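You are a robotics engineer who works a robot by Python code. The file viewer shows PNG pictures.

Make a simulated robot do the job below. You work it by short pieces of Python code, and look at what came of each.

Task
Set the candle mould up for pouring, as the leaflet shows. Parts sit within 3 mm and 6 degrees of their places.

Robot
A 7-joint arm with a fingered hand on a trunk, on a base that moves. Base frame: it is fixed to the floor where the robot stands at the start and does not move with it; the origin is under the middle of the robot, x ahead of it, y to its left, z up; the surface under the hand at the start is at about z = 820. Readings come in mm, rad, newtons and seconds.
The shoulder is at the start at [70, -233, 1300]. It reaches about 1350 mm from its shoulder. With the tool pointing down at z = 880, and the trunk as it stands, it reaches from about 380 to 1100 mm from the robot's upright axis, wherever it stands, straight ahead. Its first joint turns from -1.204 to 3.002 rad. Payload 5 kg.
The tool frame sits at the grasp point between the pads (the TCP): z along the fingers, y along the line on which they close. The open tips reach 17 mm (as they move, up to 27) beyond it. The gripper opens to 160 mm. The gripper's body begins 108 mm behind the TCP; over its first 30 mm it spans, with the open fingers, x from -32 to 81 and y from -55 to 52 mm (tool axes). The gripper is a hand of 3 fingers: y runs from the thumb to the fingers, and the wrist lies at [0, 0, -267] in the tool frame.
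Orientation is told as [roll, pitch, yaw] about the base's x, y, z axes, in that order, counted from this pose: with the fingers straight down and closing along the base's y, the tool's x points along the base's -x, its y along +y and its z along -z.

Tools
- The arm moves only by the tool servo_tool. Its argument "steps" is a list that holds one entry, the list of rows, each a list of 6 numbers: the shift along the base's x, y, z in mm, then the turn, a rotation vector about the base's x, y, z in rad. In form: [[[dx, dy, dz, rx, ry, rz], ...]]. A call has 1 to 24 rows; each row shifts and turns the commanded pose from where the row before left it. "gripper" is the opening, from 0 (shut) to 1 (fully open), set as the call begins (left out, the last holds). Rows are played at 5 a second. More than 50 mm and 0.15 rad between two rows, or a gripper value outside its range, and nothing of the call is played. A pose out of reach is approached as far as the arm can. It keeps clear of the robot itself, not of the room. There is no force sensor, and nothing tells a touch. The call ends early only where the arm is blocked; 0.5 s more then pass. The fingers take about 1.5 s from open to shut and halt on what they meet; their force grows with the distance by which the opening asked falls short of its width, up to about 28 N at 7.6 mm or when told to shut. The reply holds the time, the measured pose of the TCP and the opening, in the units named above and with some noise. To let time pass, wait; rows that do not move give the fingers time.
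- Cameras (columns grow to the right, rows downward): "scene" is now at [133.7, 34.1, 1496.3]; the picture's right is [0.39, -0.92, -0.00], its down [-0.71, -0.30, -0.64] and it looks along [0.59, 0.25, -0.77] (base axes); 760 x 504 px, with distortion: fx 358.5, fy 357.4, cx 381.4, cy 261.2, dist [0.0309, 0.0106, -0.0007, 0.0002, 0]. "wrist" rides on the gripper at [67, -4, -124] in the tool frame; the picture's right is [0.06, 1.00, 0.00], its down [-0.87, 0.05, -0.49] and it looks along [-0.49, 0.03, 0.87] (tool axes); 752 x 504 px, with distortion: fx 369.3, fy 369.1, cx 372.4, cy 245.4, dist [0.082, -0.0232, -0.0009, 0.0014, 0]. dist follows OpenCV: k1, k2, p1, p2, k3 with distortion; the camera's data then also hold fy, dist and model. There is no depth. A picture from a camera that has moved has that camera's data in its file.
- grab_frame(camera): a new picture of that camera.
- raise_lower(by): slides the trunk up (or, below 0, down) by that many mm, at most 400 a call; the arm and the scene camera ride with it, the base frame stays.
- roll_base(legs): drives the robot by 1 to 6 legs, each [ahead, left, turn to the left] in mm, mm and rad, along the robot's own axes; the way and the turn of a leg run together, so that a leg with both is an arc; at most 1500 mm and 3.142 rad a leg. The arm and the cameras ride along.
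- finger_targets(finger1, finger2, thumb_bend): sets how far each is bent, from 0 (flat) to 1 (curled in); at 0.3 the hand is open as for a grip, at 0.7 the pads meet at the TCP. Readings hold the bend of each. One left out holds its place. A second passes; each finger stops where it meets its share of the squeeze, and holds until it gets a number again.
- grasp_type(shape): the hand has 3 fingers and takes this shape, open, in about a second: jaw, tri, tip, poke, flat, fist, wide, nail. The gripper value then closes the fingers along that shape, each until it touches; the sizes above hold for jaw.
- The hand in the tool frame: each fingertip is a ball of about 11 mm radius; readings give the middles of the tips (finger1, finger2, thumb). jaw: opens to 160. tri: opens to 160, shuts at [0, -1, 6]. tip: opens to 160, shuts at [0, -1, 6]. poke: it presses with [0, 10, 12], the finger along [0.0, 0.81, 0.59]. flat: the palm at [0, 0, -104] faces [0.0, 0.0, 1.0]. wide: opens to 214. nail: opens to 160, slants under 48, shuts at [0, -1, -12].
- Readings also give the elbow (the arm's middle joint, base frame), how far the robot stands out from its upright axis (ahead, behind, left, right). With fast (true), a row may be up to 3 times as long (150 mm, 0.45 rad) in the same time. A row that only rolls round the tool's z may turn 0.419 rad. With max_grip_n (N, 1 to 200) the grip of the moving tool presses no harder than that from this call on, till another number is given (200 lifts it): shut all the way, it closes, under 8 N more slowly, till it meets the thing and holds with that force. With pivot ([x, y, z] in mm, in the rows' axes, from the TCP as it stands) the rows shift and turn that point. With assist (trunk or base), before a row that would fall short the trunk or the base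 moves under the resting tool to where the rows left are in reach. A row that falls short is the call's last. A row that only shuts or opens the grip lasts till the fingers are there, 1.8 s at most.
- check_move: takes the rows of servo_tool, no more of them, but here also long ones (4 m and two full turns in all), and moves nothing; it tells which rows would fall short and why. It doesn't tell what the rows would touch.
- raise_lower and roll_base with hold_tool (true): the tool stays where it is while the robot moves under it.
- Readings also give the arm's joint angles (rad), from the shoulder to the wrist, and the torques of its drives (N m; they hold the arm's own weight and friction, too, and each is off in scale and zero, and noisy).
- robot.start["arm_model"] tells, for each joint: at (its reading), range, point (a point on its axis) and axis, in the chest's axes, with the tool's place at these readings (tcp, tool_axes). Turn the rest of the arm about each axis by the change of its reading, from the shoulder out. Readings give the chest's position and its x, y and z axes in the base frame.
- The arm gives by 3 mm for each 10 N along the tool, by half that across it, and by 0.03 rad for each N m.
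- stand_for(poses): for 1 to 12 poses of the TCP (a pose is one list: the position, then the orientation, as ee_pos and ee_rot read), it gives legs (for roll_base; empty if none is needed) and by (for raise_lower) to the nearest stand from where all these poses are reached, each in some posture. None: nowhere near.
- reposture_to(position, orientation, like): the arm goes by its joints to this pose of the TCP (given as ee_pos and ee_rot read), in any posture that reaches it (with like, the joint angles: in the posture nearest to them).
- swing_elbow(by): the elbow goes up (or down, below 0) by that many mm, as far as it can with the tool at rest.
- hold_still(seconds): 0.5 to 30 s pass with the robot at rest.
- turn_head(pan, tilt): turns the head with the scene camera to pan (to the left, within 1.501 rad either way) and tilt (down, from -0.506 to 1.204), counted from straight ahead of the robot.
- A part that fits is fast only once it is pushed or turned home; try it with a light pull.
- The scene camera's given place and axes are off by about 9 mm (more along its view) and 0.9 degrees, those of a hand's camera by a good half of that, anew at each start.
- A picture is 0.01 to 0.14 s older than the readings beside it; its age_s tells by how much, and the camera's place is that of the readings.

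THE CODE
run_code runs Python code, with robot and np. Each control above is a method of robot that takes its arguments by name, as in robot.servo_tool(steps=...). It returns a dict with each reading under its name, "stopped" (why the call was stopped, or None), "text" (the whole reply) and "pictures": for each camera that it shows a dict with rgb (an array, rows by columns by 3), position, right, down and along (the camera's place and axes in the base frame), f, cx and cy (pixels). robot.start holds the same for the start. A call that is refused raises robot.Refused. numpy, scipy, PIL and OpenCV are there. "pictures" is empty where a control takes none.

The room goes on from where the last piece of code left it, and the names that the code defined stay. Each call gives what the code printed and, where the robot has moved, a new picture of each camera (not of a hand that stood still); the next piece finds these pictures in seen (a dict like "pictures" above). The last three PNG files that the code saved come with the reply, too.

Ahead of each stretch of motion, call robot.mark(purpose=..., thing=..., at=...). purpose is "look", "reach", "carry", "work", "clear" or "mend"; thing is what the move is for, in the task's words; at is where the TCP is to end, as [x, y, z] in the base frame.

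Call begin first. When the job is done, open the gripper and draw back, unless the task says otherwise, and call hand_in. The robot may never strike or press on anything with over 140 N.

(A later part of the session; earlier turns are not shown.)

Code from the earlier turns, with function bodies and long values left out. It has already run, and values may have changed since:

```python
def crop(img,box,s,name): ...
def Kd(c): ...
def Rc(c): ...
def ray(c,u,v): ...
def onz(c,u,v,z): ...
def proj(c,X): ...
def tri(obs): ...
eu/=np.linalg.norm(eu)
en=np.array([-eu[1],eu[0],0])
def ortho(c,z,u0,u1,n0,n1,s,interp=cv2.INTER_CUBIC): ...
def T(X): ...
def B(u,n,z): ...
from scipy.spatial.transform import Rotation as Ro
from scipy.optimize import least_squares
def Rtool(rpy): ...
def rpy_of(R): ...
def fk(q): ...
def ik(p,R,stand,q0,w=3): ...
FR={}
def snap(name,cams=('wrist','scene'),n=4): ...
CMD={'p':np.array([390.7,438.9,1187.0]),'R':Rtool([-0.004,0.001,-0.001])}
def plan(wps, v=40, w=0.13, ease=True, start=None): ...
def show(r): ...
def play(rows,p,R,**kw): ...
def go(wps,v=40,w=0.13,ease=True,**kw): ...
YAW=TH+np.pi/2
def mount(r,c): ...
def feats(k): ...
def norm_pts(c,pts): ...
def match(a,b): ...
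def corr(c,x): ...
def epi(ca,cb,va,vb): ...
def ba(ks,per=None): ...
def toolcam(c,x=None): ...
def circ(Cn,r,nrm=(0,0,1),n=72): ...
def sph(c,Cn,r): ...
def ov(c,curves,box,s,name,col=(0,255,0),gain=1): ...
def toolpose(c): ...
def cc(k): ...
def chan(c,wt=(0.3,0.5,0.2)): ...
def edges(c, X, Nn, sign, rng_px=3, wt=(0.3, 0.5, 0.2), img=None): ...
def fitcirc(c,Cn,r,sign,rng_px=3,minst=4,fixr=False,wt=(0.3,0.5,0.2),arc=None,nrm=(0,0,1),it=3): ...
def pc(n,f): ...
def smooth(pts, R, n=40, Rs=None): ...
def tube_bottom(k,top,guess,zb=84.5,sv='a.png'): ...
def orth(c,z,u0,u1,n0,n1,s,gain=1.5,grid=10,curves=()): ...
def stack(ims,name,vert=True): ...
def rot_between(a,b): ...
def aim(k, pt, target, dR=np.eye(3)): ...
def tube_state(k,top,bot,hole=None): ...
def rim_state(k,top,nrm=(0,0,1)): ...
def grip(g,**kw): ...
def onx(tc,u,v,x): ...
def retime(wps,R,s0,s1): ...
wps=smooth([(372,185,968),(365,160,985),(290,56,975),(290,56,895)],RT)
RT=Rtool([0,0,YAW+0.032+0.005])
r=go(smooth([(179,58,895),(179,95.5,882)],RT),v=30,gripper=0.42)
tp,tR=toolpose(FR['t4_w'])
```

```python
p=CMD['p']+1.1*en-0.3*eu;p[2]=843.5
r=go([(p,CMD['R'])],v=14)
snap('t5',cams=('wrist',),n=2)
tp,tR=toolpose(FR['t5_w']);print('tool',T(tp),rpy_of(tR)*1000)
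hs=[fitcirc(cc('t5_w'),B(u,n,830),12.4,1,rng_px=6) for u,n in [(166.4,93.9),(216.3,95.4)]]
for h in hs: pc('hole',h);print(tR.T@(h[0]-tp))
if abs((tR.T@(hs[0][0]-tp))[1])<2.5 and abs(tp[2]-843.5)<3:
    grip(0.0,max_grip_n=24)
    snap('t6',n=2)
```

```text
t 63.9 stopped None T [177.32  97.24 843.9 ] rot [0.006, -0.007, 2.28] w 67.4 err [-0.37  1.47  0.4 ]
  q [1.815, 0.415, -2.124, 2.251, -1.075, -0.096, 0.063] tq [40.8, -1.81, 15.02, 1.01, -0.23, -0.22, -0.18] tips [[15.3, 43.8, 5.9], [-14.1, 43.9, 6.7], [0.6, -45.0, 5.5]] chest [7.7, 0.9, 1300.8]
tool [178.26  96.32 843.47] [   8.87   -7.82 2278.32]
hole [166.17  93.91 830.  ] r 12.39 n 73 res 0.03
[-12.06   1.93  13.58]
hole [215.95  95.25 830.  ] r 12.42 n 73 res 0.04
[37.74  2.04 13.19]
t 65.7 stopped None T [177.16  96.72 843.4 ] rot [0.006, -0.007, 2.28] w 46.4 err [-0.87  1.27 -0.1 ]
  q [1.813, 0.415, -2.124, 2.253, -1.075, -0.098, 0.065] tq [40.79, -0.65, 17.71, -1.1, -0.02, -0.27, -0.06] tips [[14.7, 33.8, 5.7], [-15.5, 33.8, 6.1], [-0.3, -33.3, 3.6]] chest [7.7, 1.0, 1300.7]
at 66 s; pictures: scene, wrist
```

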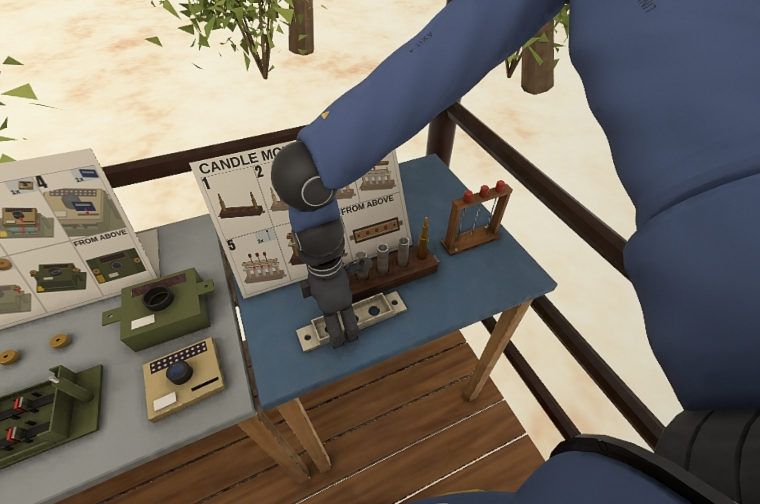

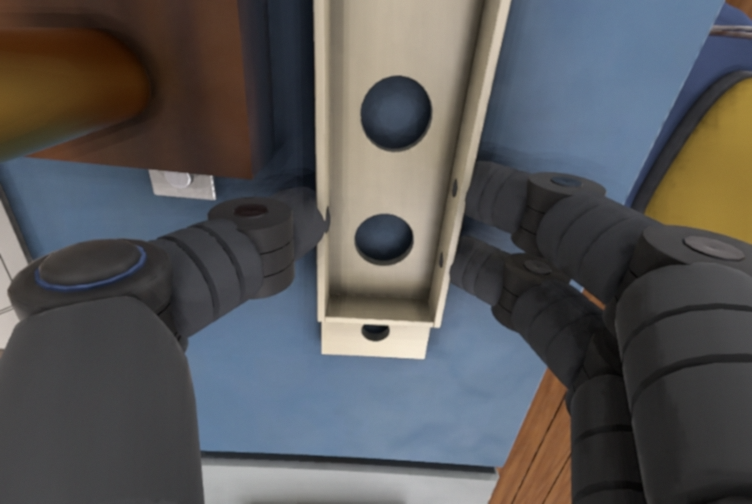

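```python
def line(a,b,n=20): return np.linspace(np.array(a,float),np.array(b,float),n)
def tray_model(d):
    hw,wh,wl,wt,pl=d
    M=[]
    for x in (-50,0,50):
        X=circ([x,0,0],12.4,n=48);M.append((X,(X-[x,0,0])/12.4,1))
    X=circ([-100,0,0],6.7,n=36);M.append((X,(X-[-100,0,0])/6.7,1))
    def L(a,b,nr,sg,n=20): M.append((line(a,b,n),np.tile(np.array(nr,float),(n,1)),sg))
    L([-pl,-hw+2,0],[-pl,hw-2,0],[-1,0,0],-1)
    for s in (-1,1):
        L([-pl+2,s*hw,0],[-102,s*hw,0],[0,s,0],-1,8)
        L([-wl+2,s*hw,wh],[-35-38,s*hw,wh],[0,s,0],-1,4)
        L([-10,s*hw,wh],[25,s*hw,wh],[0,s,0],-1,20)
        L([-wl+6,s*(hw-wt),wh],[25,s*(hw-wt),wh],[0,-s,0],-1,40)
    L([-wl+wt,-hw+5,wh],[-wl+wt,hw-5,wh],[1,0,0],-1)
    return M
def fitmodel(c,modelf,d,R,t,free=False,rngs=(6,3,2,1.5),minst=6,wt=(0.6,0.4,0),prior=None,fixpose=None):
    d=np.array(d,float);R=R.copy();t=np.array(t,float);g=chan(c,wt)
    for rg in rngs:
        obs=[]
        for X,N,sg in modelf(d):
            e,n,st=edges(c,X@R.T+t,N@R.T,sg,rg,img=g);obs.append((e,n,st>minst))
        def f(x):
            Rn=Ro.from_rotvec(x[3:6]/100).as_matrix()@R;tn=t+x[:3];dd=d+x[6:] if free else d
            out=[((proj(c,X@Rn.T+tn)-e)*n).sum(1)[ok] for (X,_,_),(e,n,ok) in zip(modelf(dd),obs)]
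            return np.r_[np.concatenate(out),x*0.01]
        s=least_squares(f,np.zeros(6+(len(d) if free else 0)),loss='cauchy',f_scale=0.3 if rg<3 else 1.0)
        R=Ro.from_rotvec(s.x[3:6]/100).as_matrix()@R;t=t+s.x[:3]
        if free: d=d+s.x[6:]
    print('fit n',len(s.fun),'med',round(float(np.median(np.abs(s.fun))),3))
    return R,t,d
Fl=np.diag([1.,-1,-1])   # part frame (x=u,y=n,z up) in the tool frame
tc=toolcam(FR['t6_w'])
Rt,tt,DT=fitmodel(tc,tray_model,[26,18,80,3,118],Fl,[37.7,1,13.2],free=True)
tp,tR=toolpose(FR['t6_w'])
TB=np.stack([eu,en,[0,0,1]],1)
def wpose(k,Rp,tp_):
    tp,tR=toolpose(FR[k]);return T(tp+tR@tp_),Ro.from_matrix(TB.T@tR@Rp).as_rotvec()*180/np.pi
print(DT,tt,wpose('t6_w',Rt,tt))
robot.mark(purpose="carry",thing="pouring tray",at=B(283,177,946).tolist())
r=go([(CMD['p']+[0,0,35],CMD['R'])],v=12)
snap('t7')
tc=toolcam(FR['t7_w'])
Rt,tt,_=fitmodel(tc,tray_model,DT,Rt,tt,rngs=(10,6,3,2,1.5))
print(tt,wpose('t7_w',Rt,tt))
ov(tc,[X@Rt.T+tt for X,_,_ in tray_model(DT)],(280,0,540,380),3,'a.png');
```

```text
fit n 307 med 0.119
[ 26.08  15.43  82.24   2.85 117.06] [37.74  1.31 12.88] (array([214.33,  95.33, 830.22]), array([0.55, 0.26, 1.65]))
t 67.1 stopped None T [178.72  96.11 877.5 ] rot [0.003, 0.0, 2.28] w 46.4 err [-0.37 -0.33 -1.  ]
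  q [1.869, 0.422, -2.098, 2.283, -1.093, -0.044, 0.091] tq [40.85, -0.18, 16.02, -0.79, -0.38, -0.22, -0.01] tips [[14.6, 33.4, 6.5], [-15.5, 33.8, 6.1], [-0.3, -33.3, 3.6]] chest [7.8, 1.0, 1300.8]
fit n 302 med 0.191
[37.37  1.19 14.32] (array([215.26,  96.11, 864.18]), array([0.74, 2.01, 1.78]))
at 67 s; pictures: scene, wrist, a.png
```

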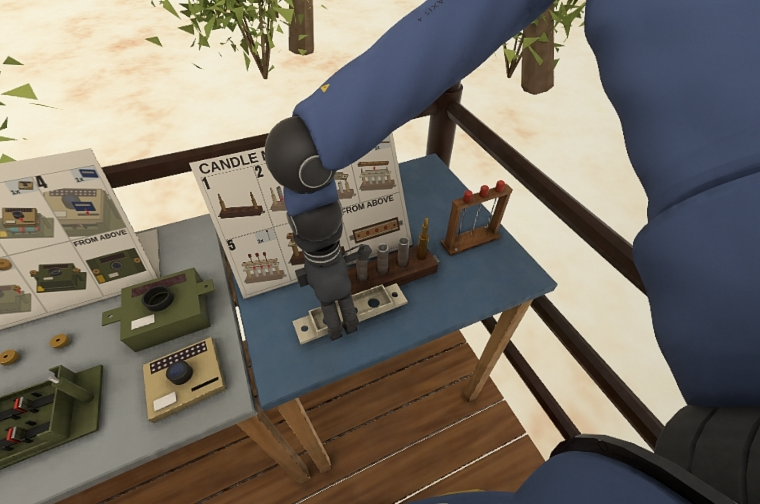

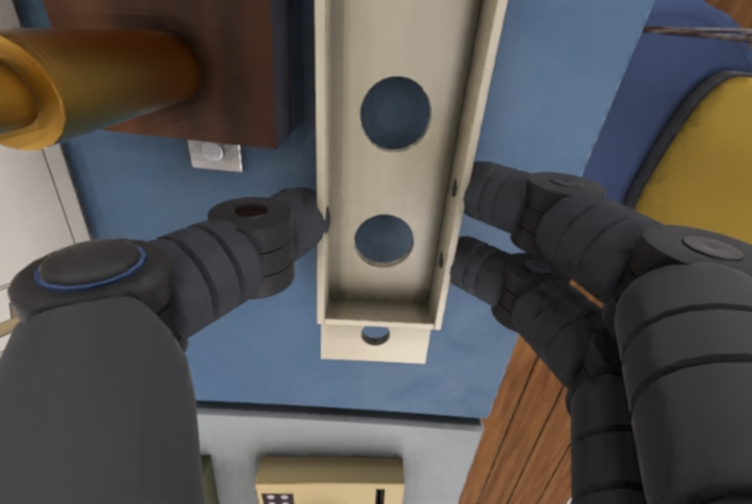

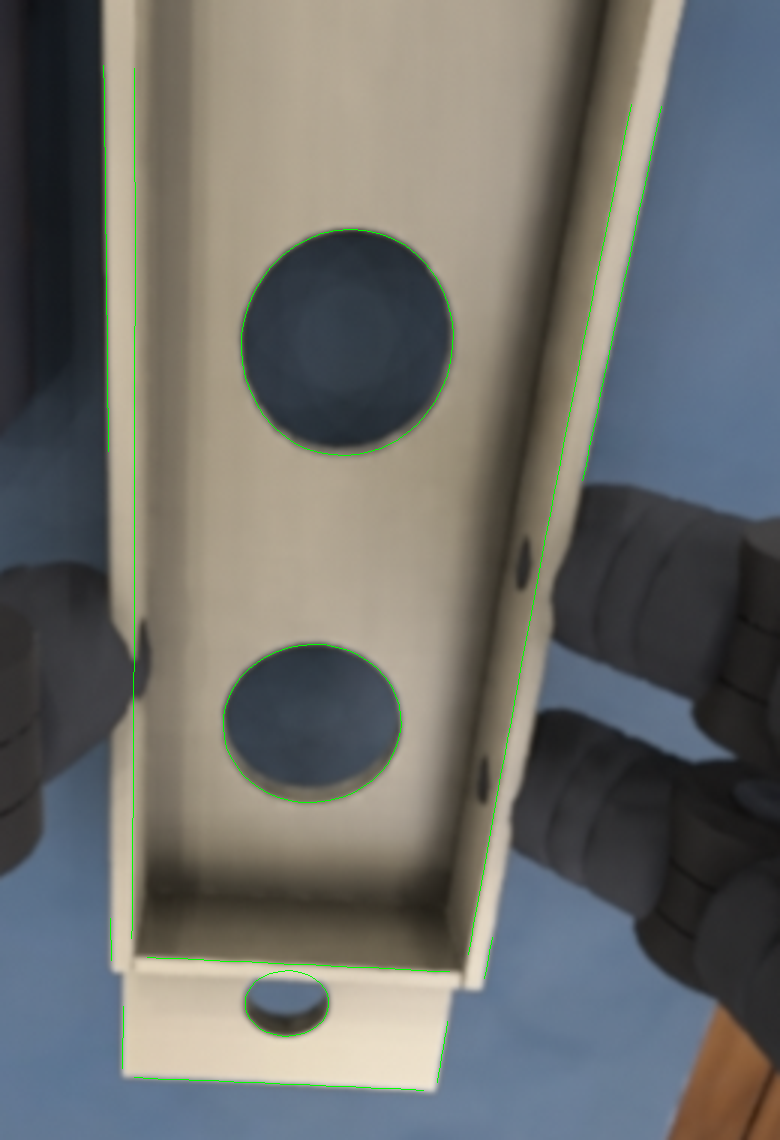

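```python
def axis_z(c,u,v,un):
    o,d=ray(c,u,v);P0=B(*un,0);s=((P0-o)[:2]@d[:2])/(d[:2]@d[:2]);X=o+s*d;return T(X)
for k,px in [('f8_w',[(386.5,345),(394,423),(402,499)]),('f7_w',[(386,297),(392,354),(398,404)]),('g4_w',[(375,344),(375.5,394),(376,437)])]:
    print(k,[axis_z(cc(k),*p,(221,177)) for p in px])
def postcurves(u,n,z1,z2,z3,R1=11,R2=6.3,R3=4):
    return [circ(B(u,n,853),R1),circ(B(u,n,z1),R1),circ(B(u,n,z1),R2),circ(B(u,n,z2),R2),circ(B(u,n,z2),R3),circ(B(u,n,z3),1.5)]
ims=[ov(cc('f8_w'),postcurves(221,177,923,959,983),(340,280,440,504),5,None),ov(cc('f7_w'),postcurves(221,177,923,959,983),(340,240,440,464),5,None),ov(cc('h6_w'),postcurves(421,177.5,923,959,983),(370,20,520,200),5,None)]
stack(ims,'a.png',vert=False)
for k in ('h4_w','h5_w','h6_w'):
    f=fitcirc(cc(k),B(421,177.5,923),11,-1,rng_px=5,wt=(0.5,0.5,-0.5),arc=lambda d:(d@eu+d@en)>-3);pc(k,f)
```

```text
f8_w [array([221.13, 176.21, 922.19]), array([221.12, 176.26, 956.86]), array([221.14, 176.13, 979.26])]
f7_w [array([221.17, 176.03, 920.69]), array([221.13, 176.25, 957.05]), array([221.15, 176.15, 979.71])]
g4_w [array([221.1 , 175.6 , 920.09]), array([221.11, 175.47, 955.14]), array([221.12, 175.36, 978.06])]
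h4_w [420.19 177.42 923.  ] r 10.50 n 40 res 0.08
h5_w [420.76 177.14 923.  ] r 10.43 n 40 res 0.10
h6_w [421.62 177.45 923.  ] r 10.24 n 38 res 0.10
at 67 s; pictures: a.png
```

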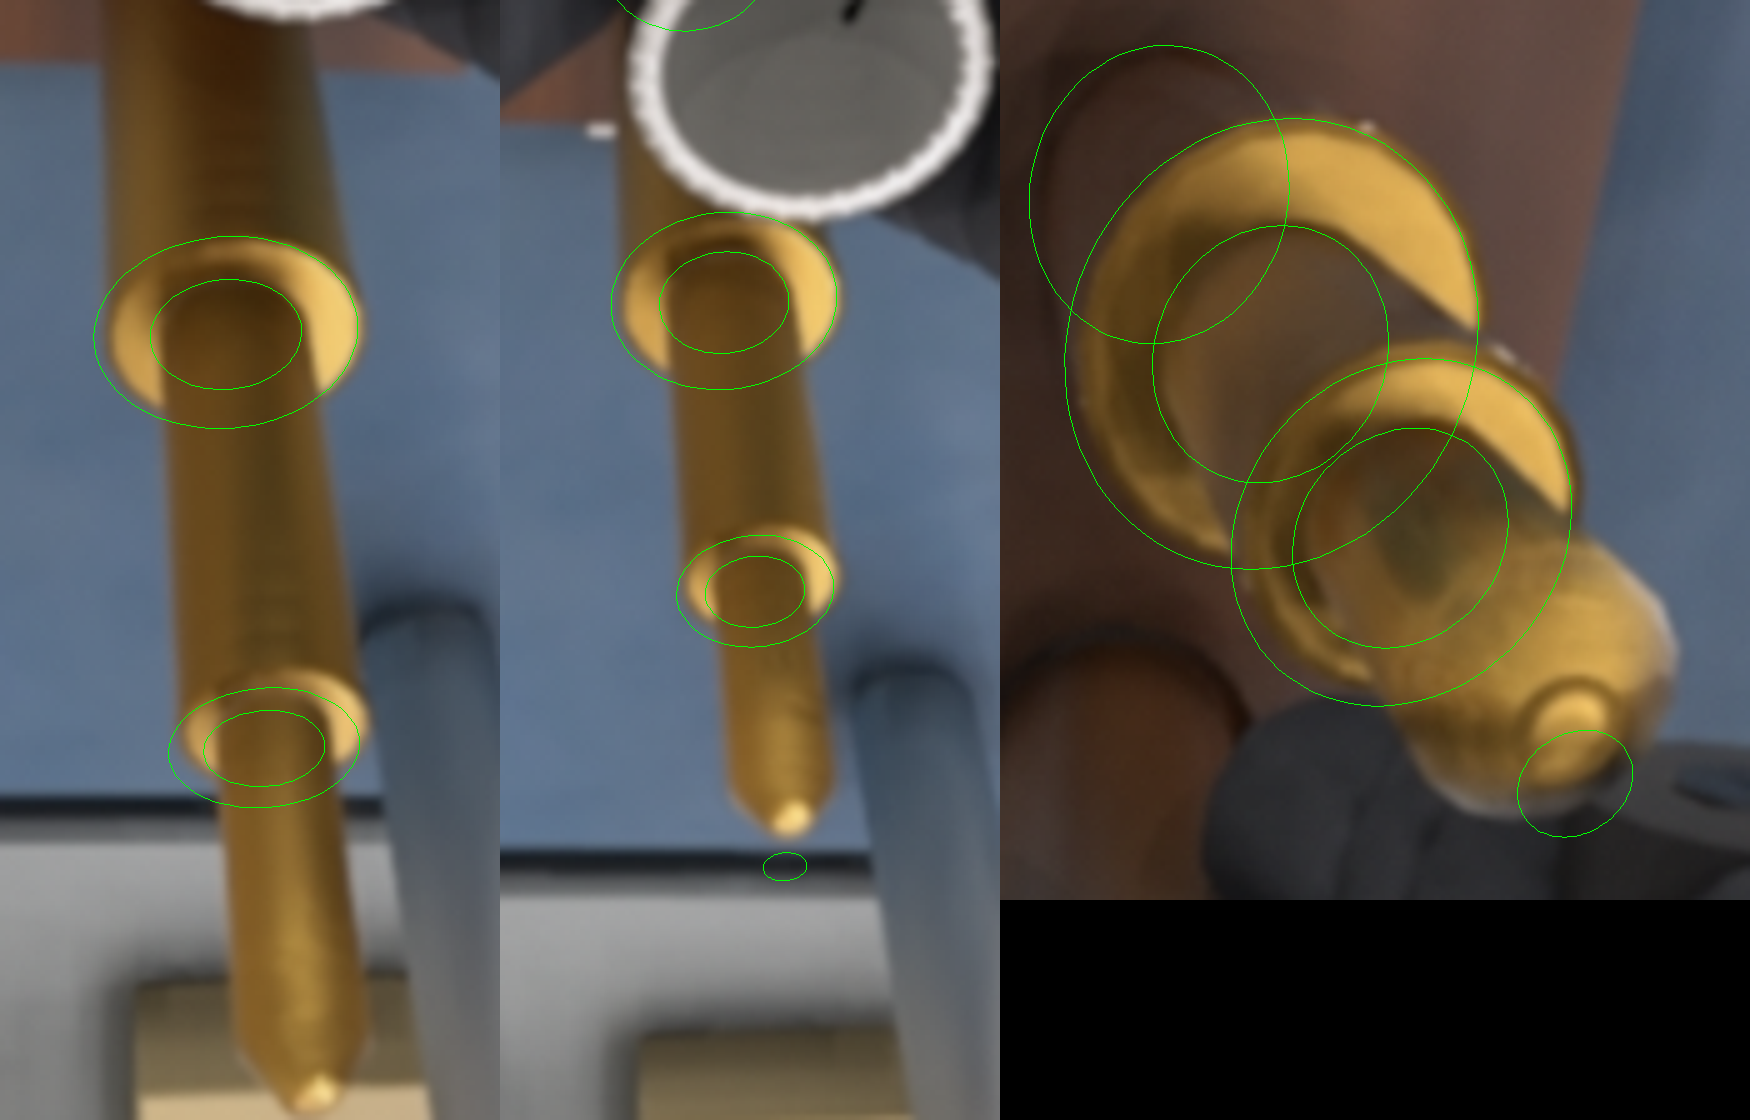

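```python
def aim_part(k,Rp,tp_,target,yaw=0.):
    tp,tR=toolpose(FR[k]);dR=TB@Ro.from_euler('z',yaw).as_matrix()@(tR@Rp).T
    return aim(k,tp_,target,dR)
p,R=aim_part('t7_w',Rt,tt,B(321,177,999));print(T(p),rpy_of(R))
wps=smooth([(179,96,985),(195,110,1024),tuple(T(p))],R)
r=go(wps,v=28)
r=robot.hold_still(seconds=0.5)
snap('t8')
tc=toolcam(FR['t8_w'])
Rt,tt,_=fitmodel(tc,tray_model,DT,Rt,tt,rngs=(6,3,2,1.5))
print(tt,wpose('t8_w',Rt,tt))
c=cc('t8_w');tp,tR=toolpose(FR['t8_w'])
ov(c,[(X@Rt.T+tt)@tR.T+tp for X,_,_ in tray_model(DT)]+[circ(B(u,177,929.5),12) for u in (271,321,371)]+postcurves(221,176.5,922,957,980),(280,0,540,420),3,'a.png');
```

```text
[ 283.98  178.84 1012.  ] [0.01 0.03 2.26]
t 69.7 stopped None T [ 282.24  177.97 1012.8 ] rot [0.013, 0.029, 2.256] w 45.8 err [-1.77  0.81  0.8 ]
  q [2.098, 0.609, -2.082, 2.176, -1.208, 0.246, -0.166] tq [38.14, -7.69, 17.46, -5.68, -0.53, -0.12, 0.0] tips [[14.6, 33.4, 6.5], [-15.5, 33.8, 6.1], [-0.3, -33.3, 3.6]] chest [7.5, -0.1, 1300.2]
fit n 294 med 0.205
[37.17  1.09 15.  ] (array([319.72, 177.32, 999.39]), array([0.3 , 1.06, 0.33]))
at 70 s; pictures: scene, wrist, a.png
```

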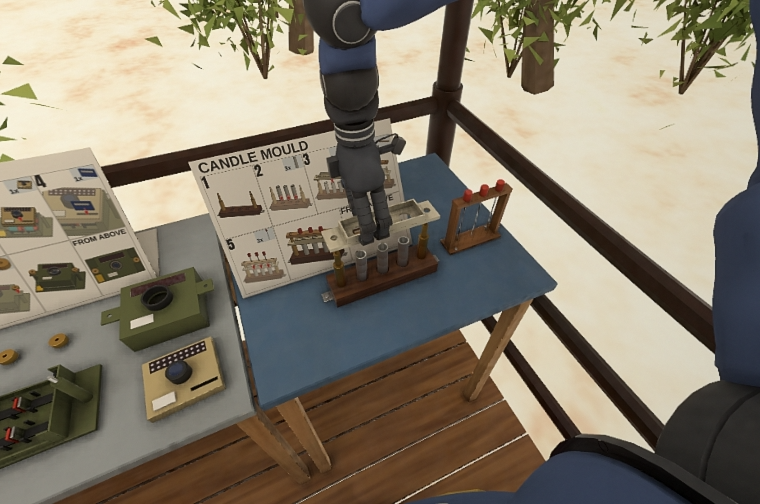

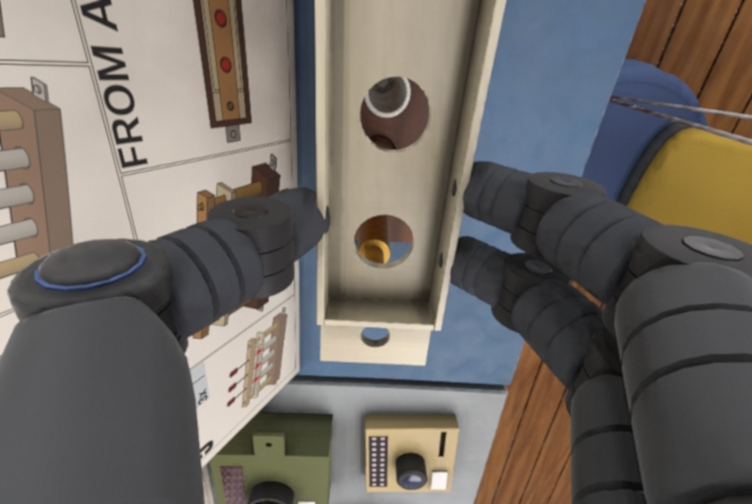

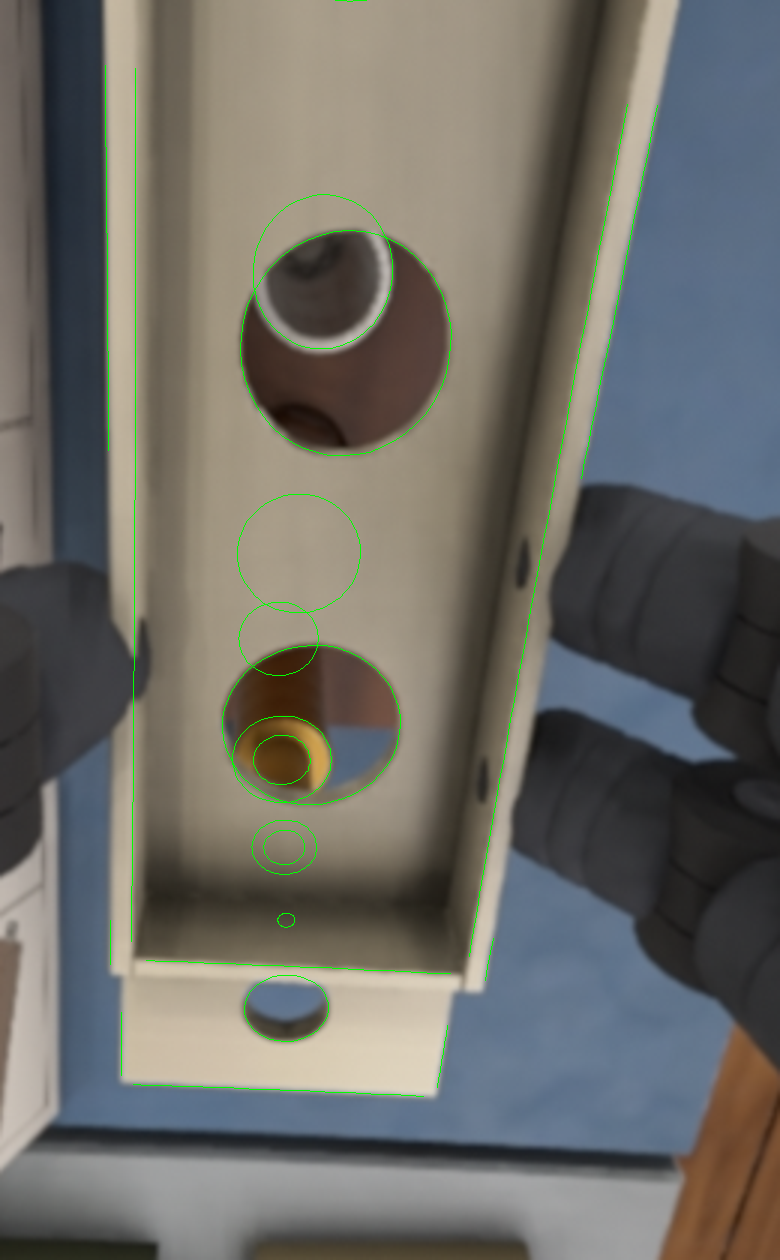

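```python
p,R=aim_part('t8_w',Rt,tt,B(320.7,176.9,992),yaw=np.radians(0.15))
r=go([(p,R),(p+[0,0,-22],R)],v=6)
snap('t9')
def tray_state(k,rngs=(6,3,2,1.5)):
    global Rt,tt
    tc=toolcam(FR[k])
    Rt,tt,_=fitmodel(tc,tray_model,DT,Rt,tt,rngs=rngs)
    print(tt,wpose(k,Rt,tt))
    c=cc(k);tp,tR=toolpose(FR[k])
    print('end holes',[T(tp+tR@(tt+Rt@[x,0,0])) for x in (-100,100)])
    ov(c,[(X@Rt.T+tt)@tR.T+tp for X,_,_ in tray_model(DT)[:4]]+[circ(B(u,177,929.5),12) for u in (271,321,371)]+postcurves(221,176.5,922,957,980)[3:],(300,40,500,420),3.5,'a.png')
    crop(FR[k[:-1]+'s']['rgb'],(315,190,455,310),9,'b.png')
tray_state('t9_w')
```

```text
t 71.9 stopped None T [284.34 176.91 981.  ] rot [0.024, 0.046, 2.247] w 45.8 err [-1.55 -0.78 -0.9 ]
  q [2.051, 0.595, -2.1, 2.166, -1.204, 0.204, -0.157] tq [40.03, -6.0, 18.01, -5.62, -0.58, -0.25, 0.0] tips [[14.6, 33.4, 6.5], [-15.5, 33.8, 6.1], [-0.3, -33.3, 3.6]] chest [7.8, -0.4, 1300.2]
fit n 285 med 0.205
[37.18  1.08 15.1 ] (array([322.72, 175.09, 967.89]), array([-0.26,  0.36, -0.16]))
end holes [array([222.72, 175.36, 968.51]), array([422.72, 174.81, 967.27])]
at 72 s; pictures: scene, wrist, a.png, b.png
```

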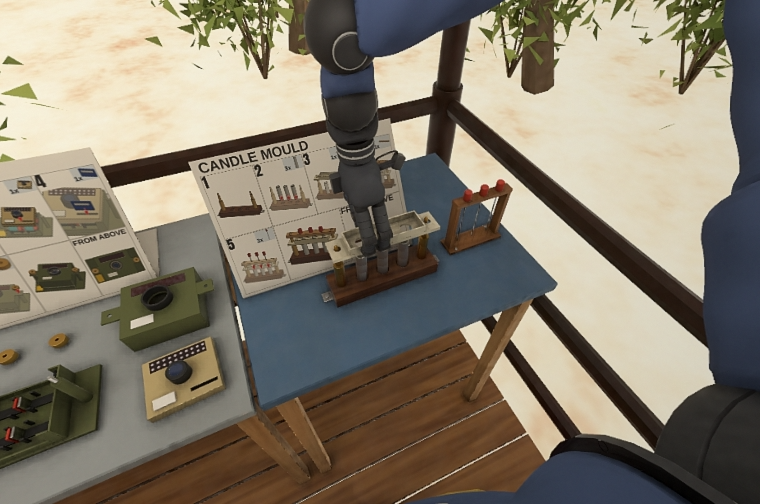

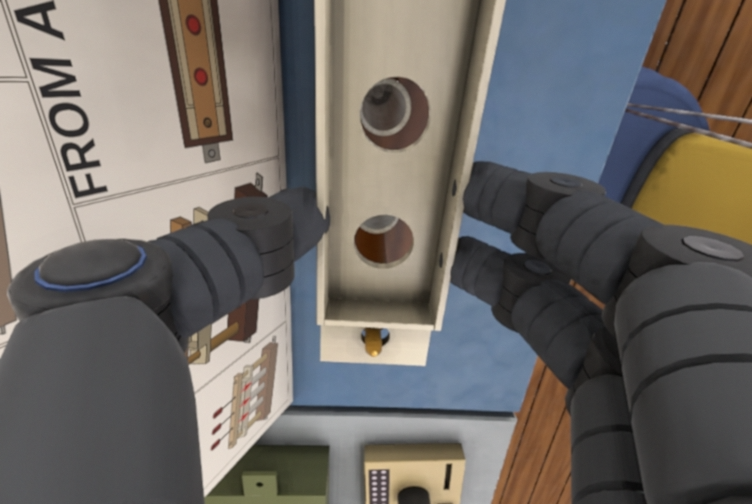

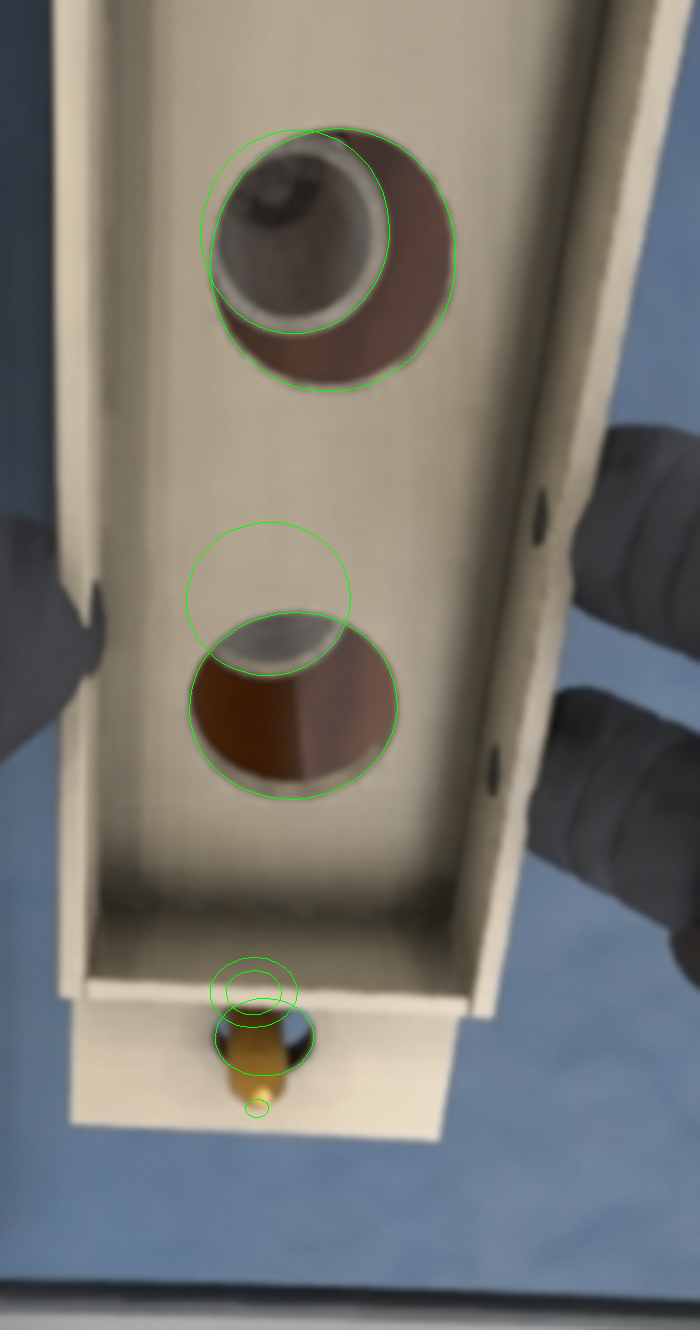

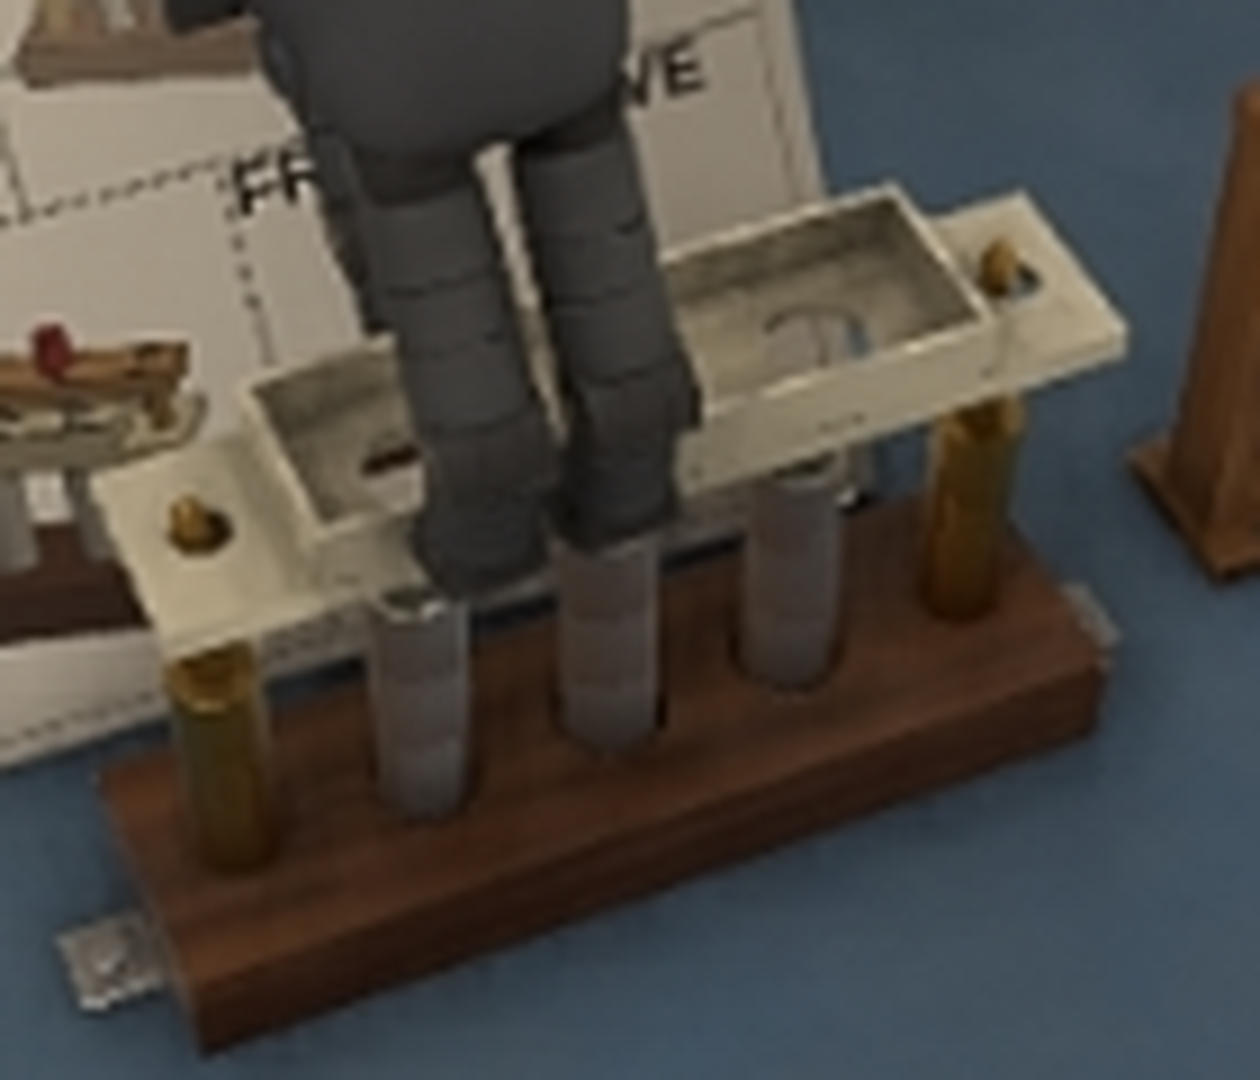

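```python
p,R=aim_part('t9_w',Rt,tt,B(321,176.8,966.5),yaw=np.radians(0.15))
r=go([(p,R)],v=2)
snap('t10');tray_state('t10_w')
```

```text
t 72.6 stopped None T [283.01 178.76 981.3 ] rot [0.02, 0.058, 2.254] w 45.8 err [-0.95 -0.9   1.01]
  q [2.049, 0.583, -2.1, 2.164, -1.21, 0.197, -0.157] tq [40.98, -4.37, 17.72, -5.21, -0.67, -0.15, -0.11] tips [[14.6, 33.4, 6.5], [-15.5, 33.8, 6.1], [-0.3, -33.3, 3.6]] chest [7.7, 0.0, 1300.2]
fit n 289 med 0.228
[37.2   1.08 15.1 ] (array([321.47, 176.31, 968.35]), array([ 0.06, -0.42,  0.41]))
end holes [array([221.47, 175.59, 967.62]), array([421.46, 177.02, 969.08])]
at 73 s; pictures: scene, wrist, a.png, b.png
```

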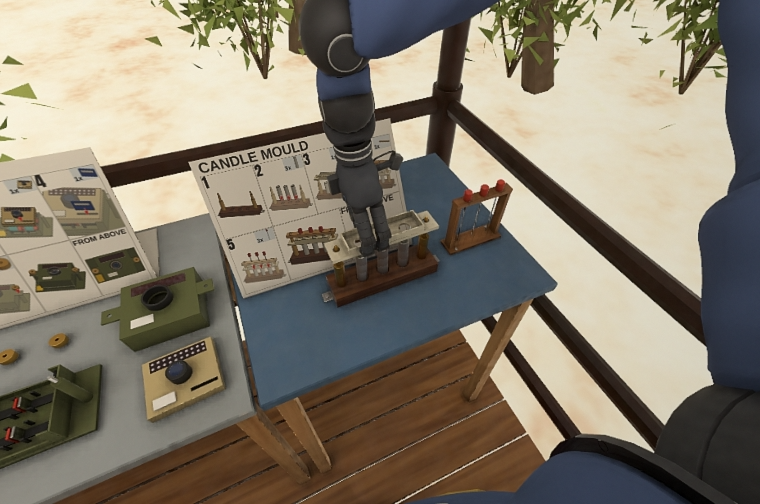

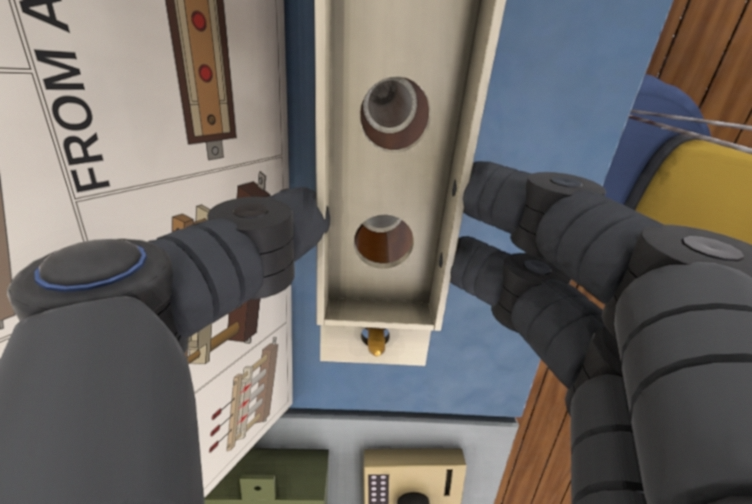

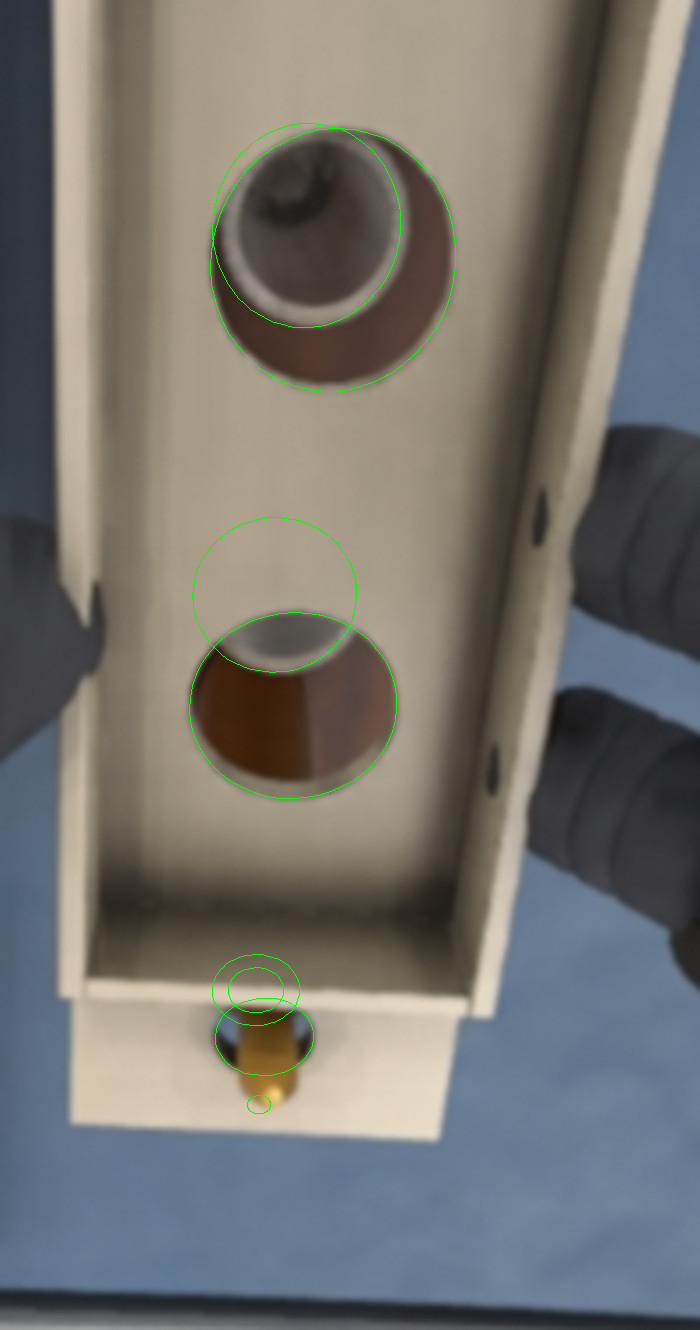

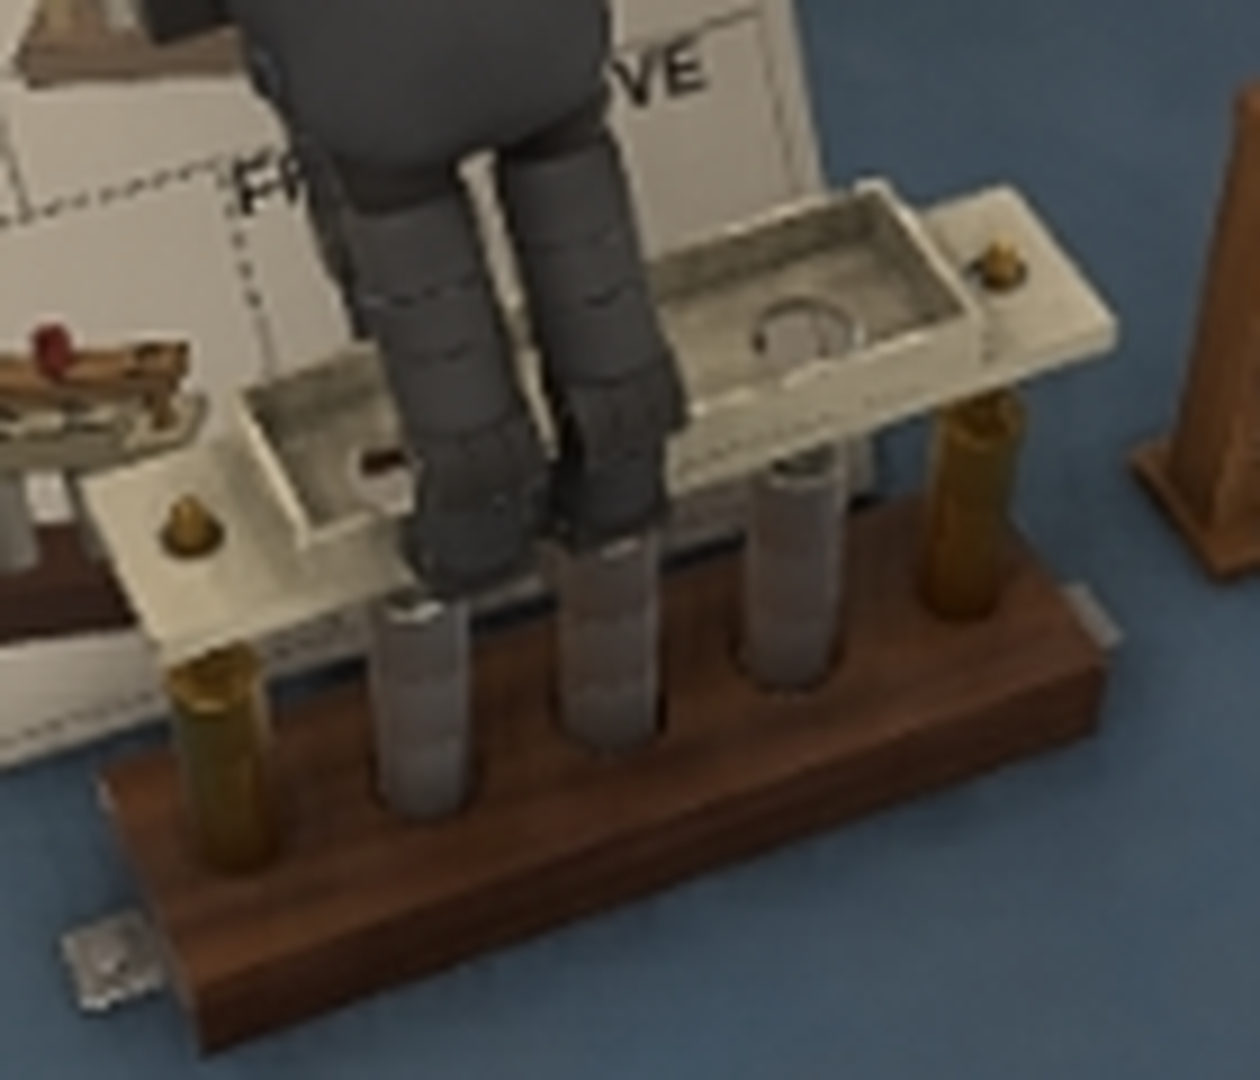

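```python
r=go([(CMD['p']+[0,0,-22]-0.2*en,CMD['R'])],v=4)
snap('t11');tray_state('t11_w')
```

```text
t 74.3 stopped None T [282.69 179.01 958.3 ] rot [0.02, 0.058, 2.254] w 45.9 err [-0.79 -0.38  0.01]
  q [2.021, 0.576, -2.115, 2.157, -1.194, 0.164, -0.157] tq [41.47, -5.42, 17.85, -6.01, -0.23, -0.63, 0.09] tips [[14.6, 33.2, 5.4], [-15.5, 33.8, 6.1], [-0.3, -33.3, 3.6]] chest [7.6, -0.5, 1299.9]
fit n 285 med 0.21
[37.18  1.19 15.48] (array([320.02, 178.31, 946.51]), array([0.03, 0.12, 0.27]))
end holes [array([220.03, 177.83, 946.72]), array([420.02, 178.79, 946.31])]
at 74 s; pictures: scene, wrist, a.png, b.png
```

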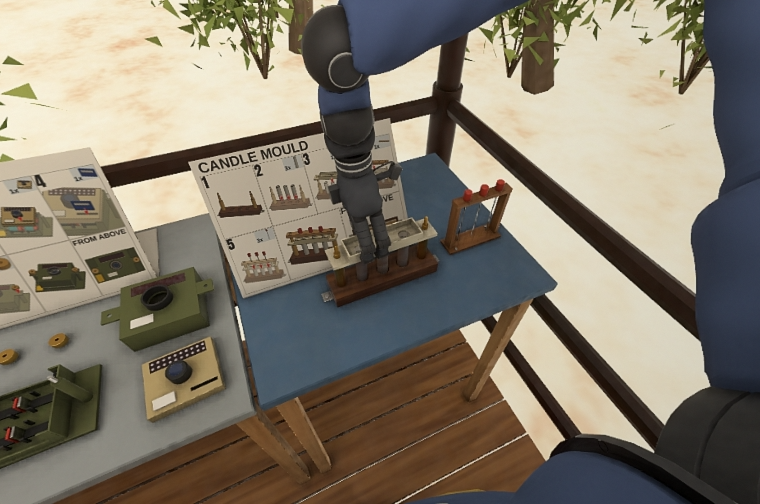

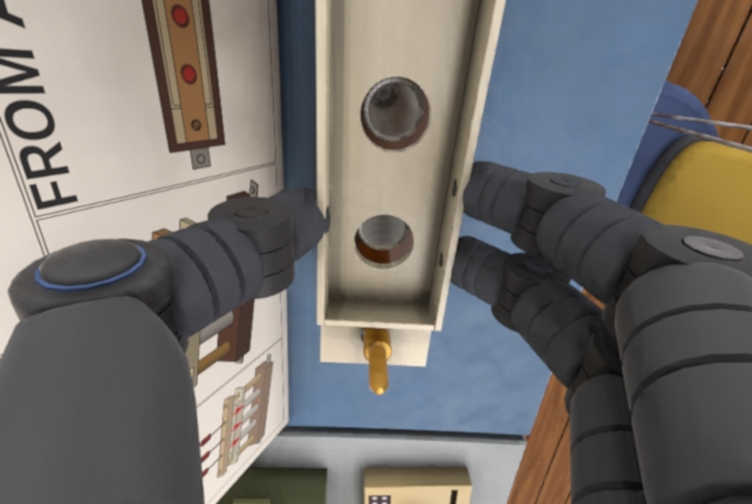

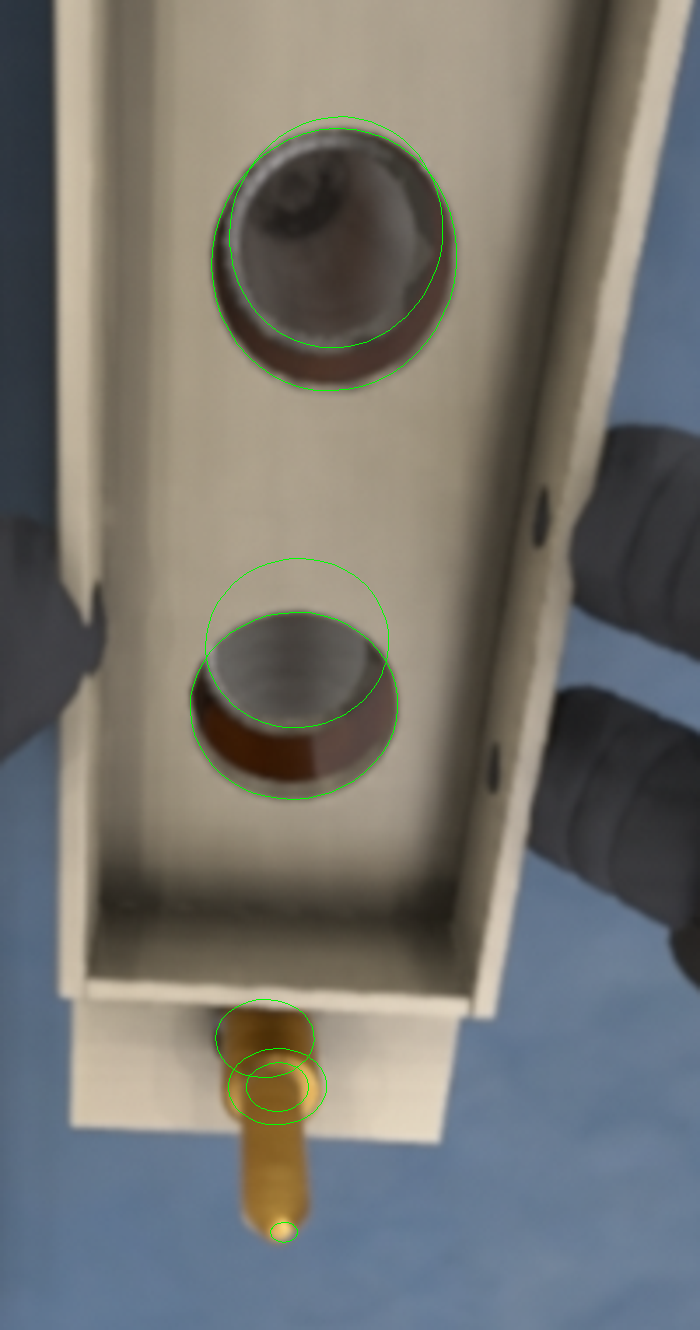

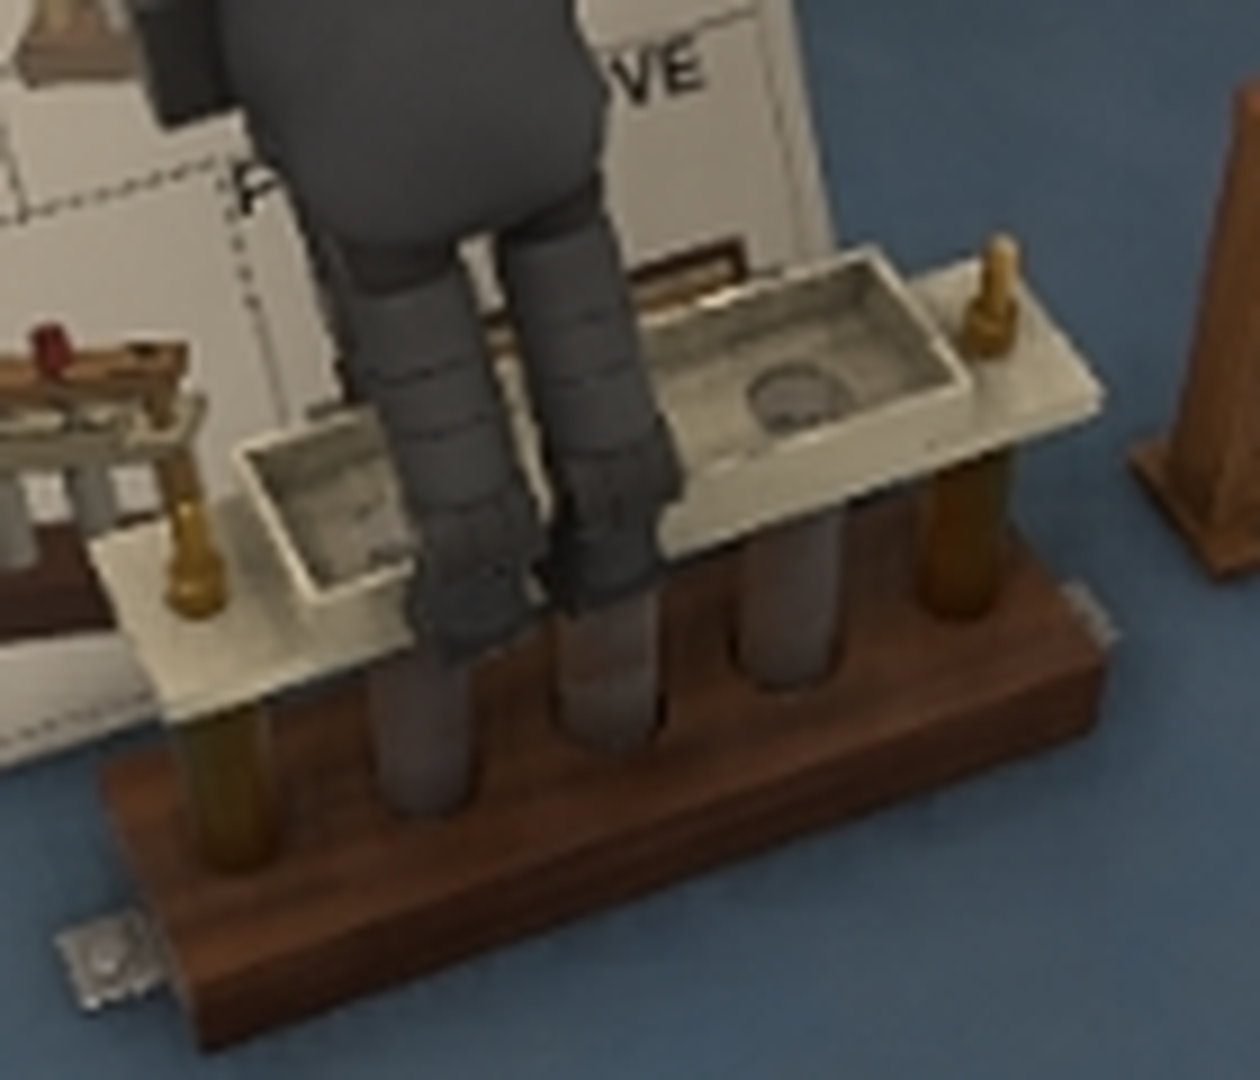

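```python
r=go([(CMD['p']+[0,0,-18.5],CMD['R'])],v=3.5)
snap('t12');tray_state('t12_w')
```

```text
t 76.0 stopped None T [282.01 178.8  941.7 ] rot [0.017, 0.059, 2.251] w 45.9 err [-1.39  0.02  1.91]
  q [2.004, 0.569, -2.133, 2.152, -1.176, 0.14, -0.157] tq [36.91, -5.3, 15.7, -4.17, 0.63, -0.85, 0.01] tips [[14.6, 33.2, 5.4], [-15.5, 33.8, 6.1], [-0.3, -33.3, 3.6]] chest [5.4, -1.5, 1298.8]
fit n 296 med 0.299
[37.33  1.28 15.28] (array([320.03, 176.37, 930.27]), array([0.37, 0.17, 0.2 ]))
end holes [array([220.03, 176.02, 930.57]), array([420.03, 176.73, 929.97])]
at 76 s; pictures: scene, wrist, a.png, b.png
```

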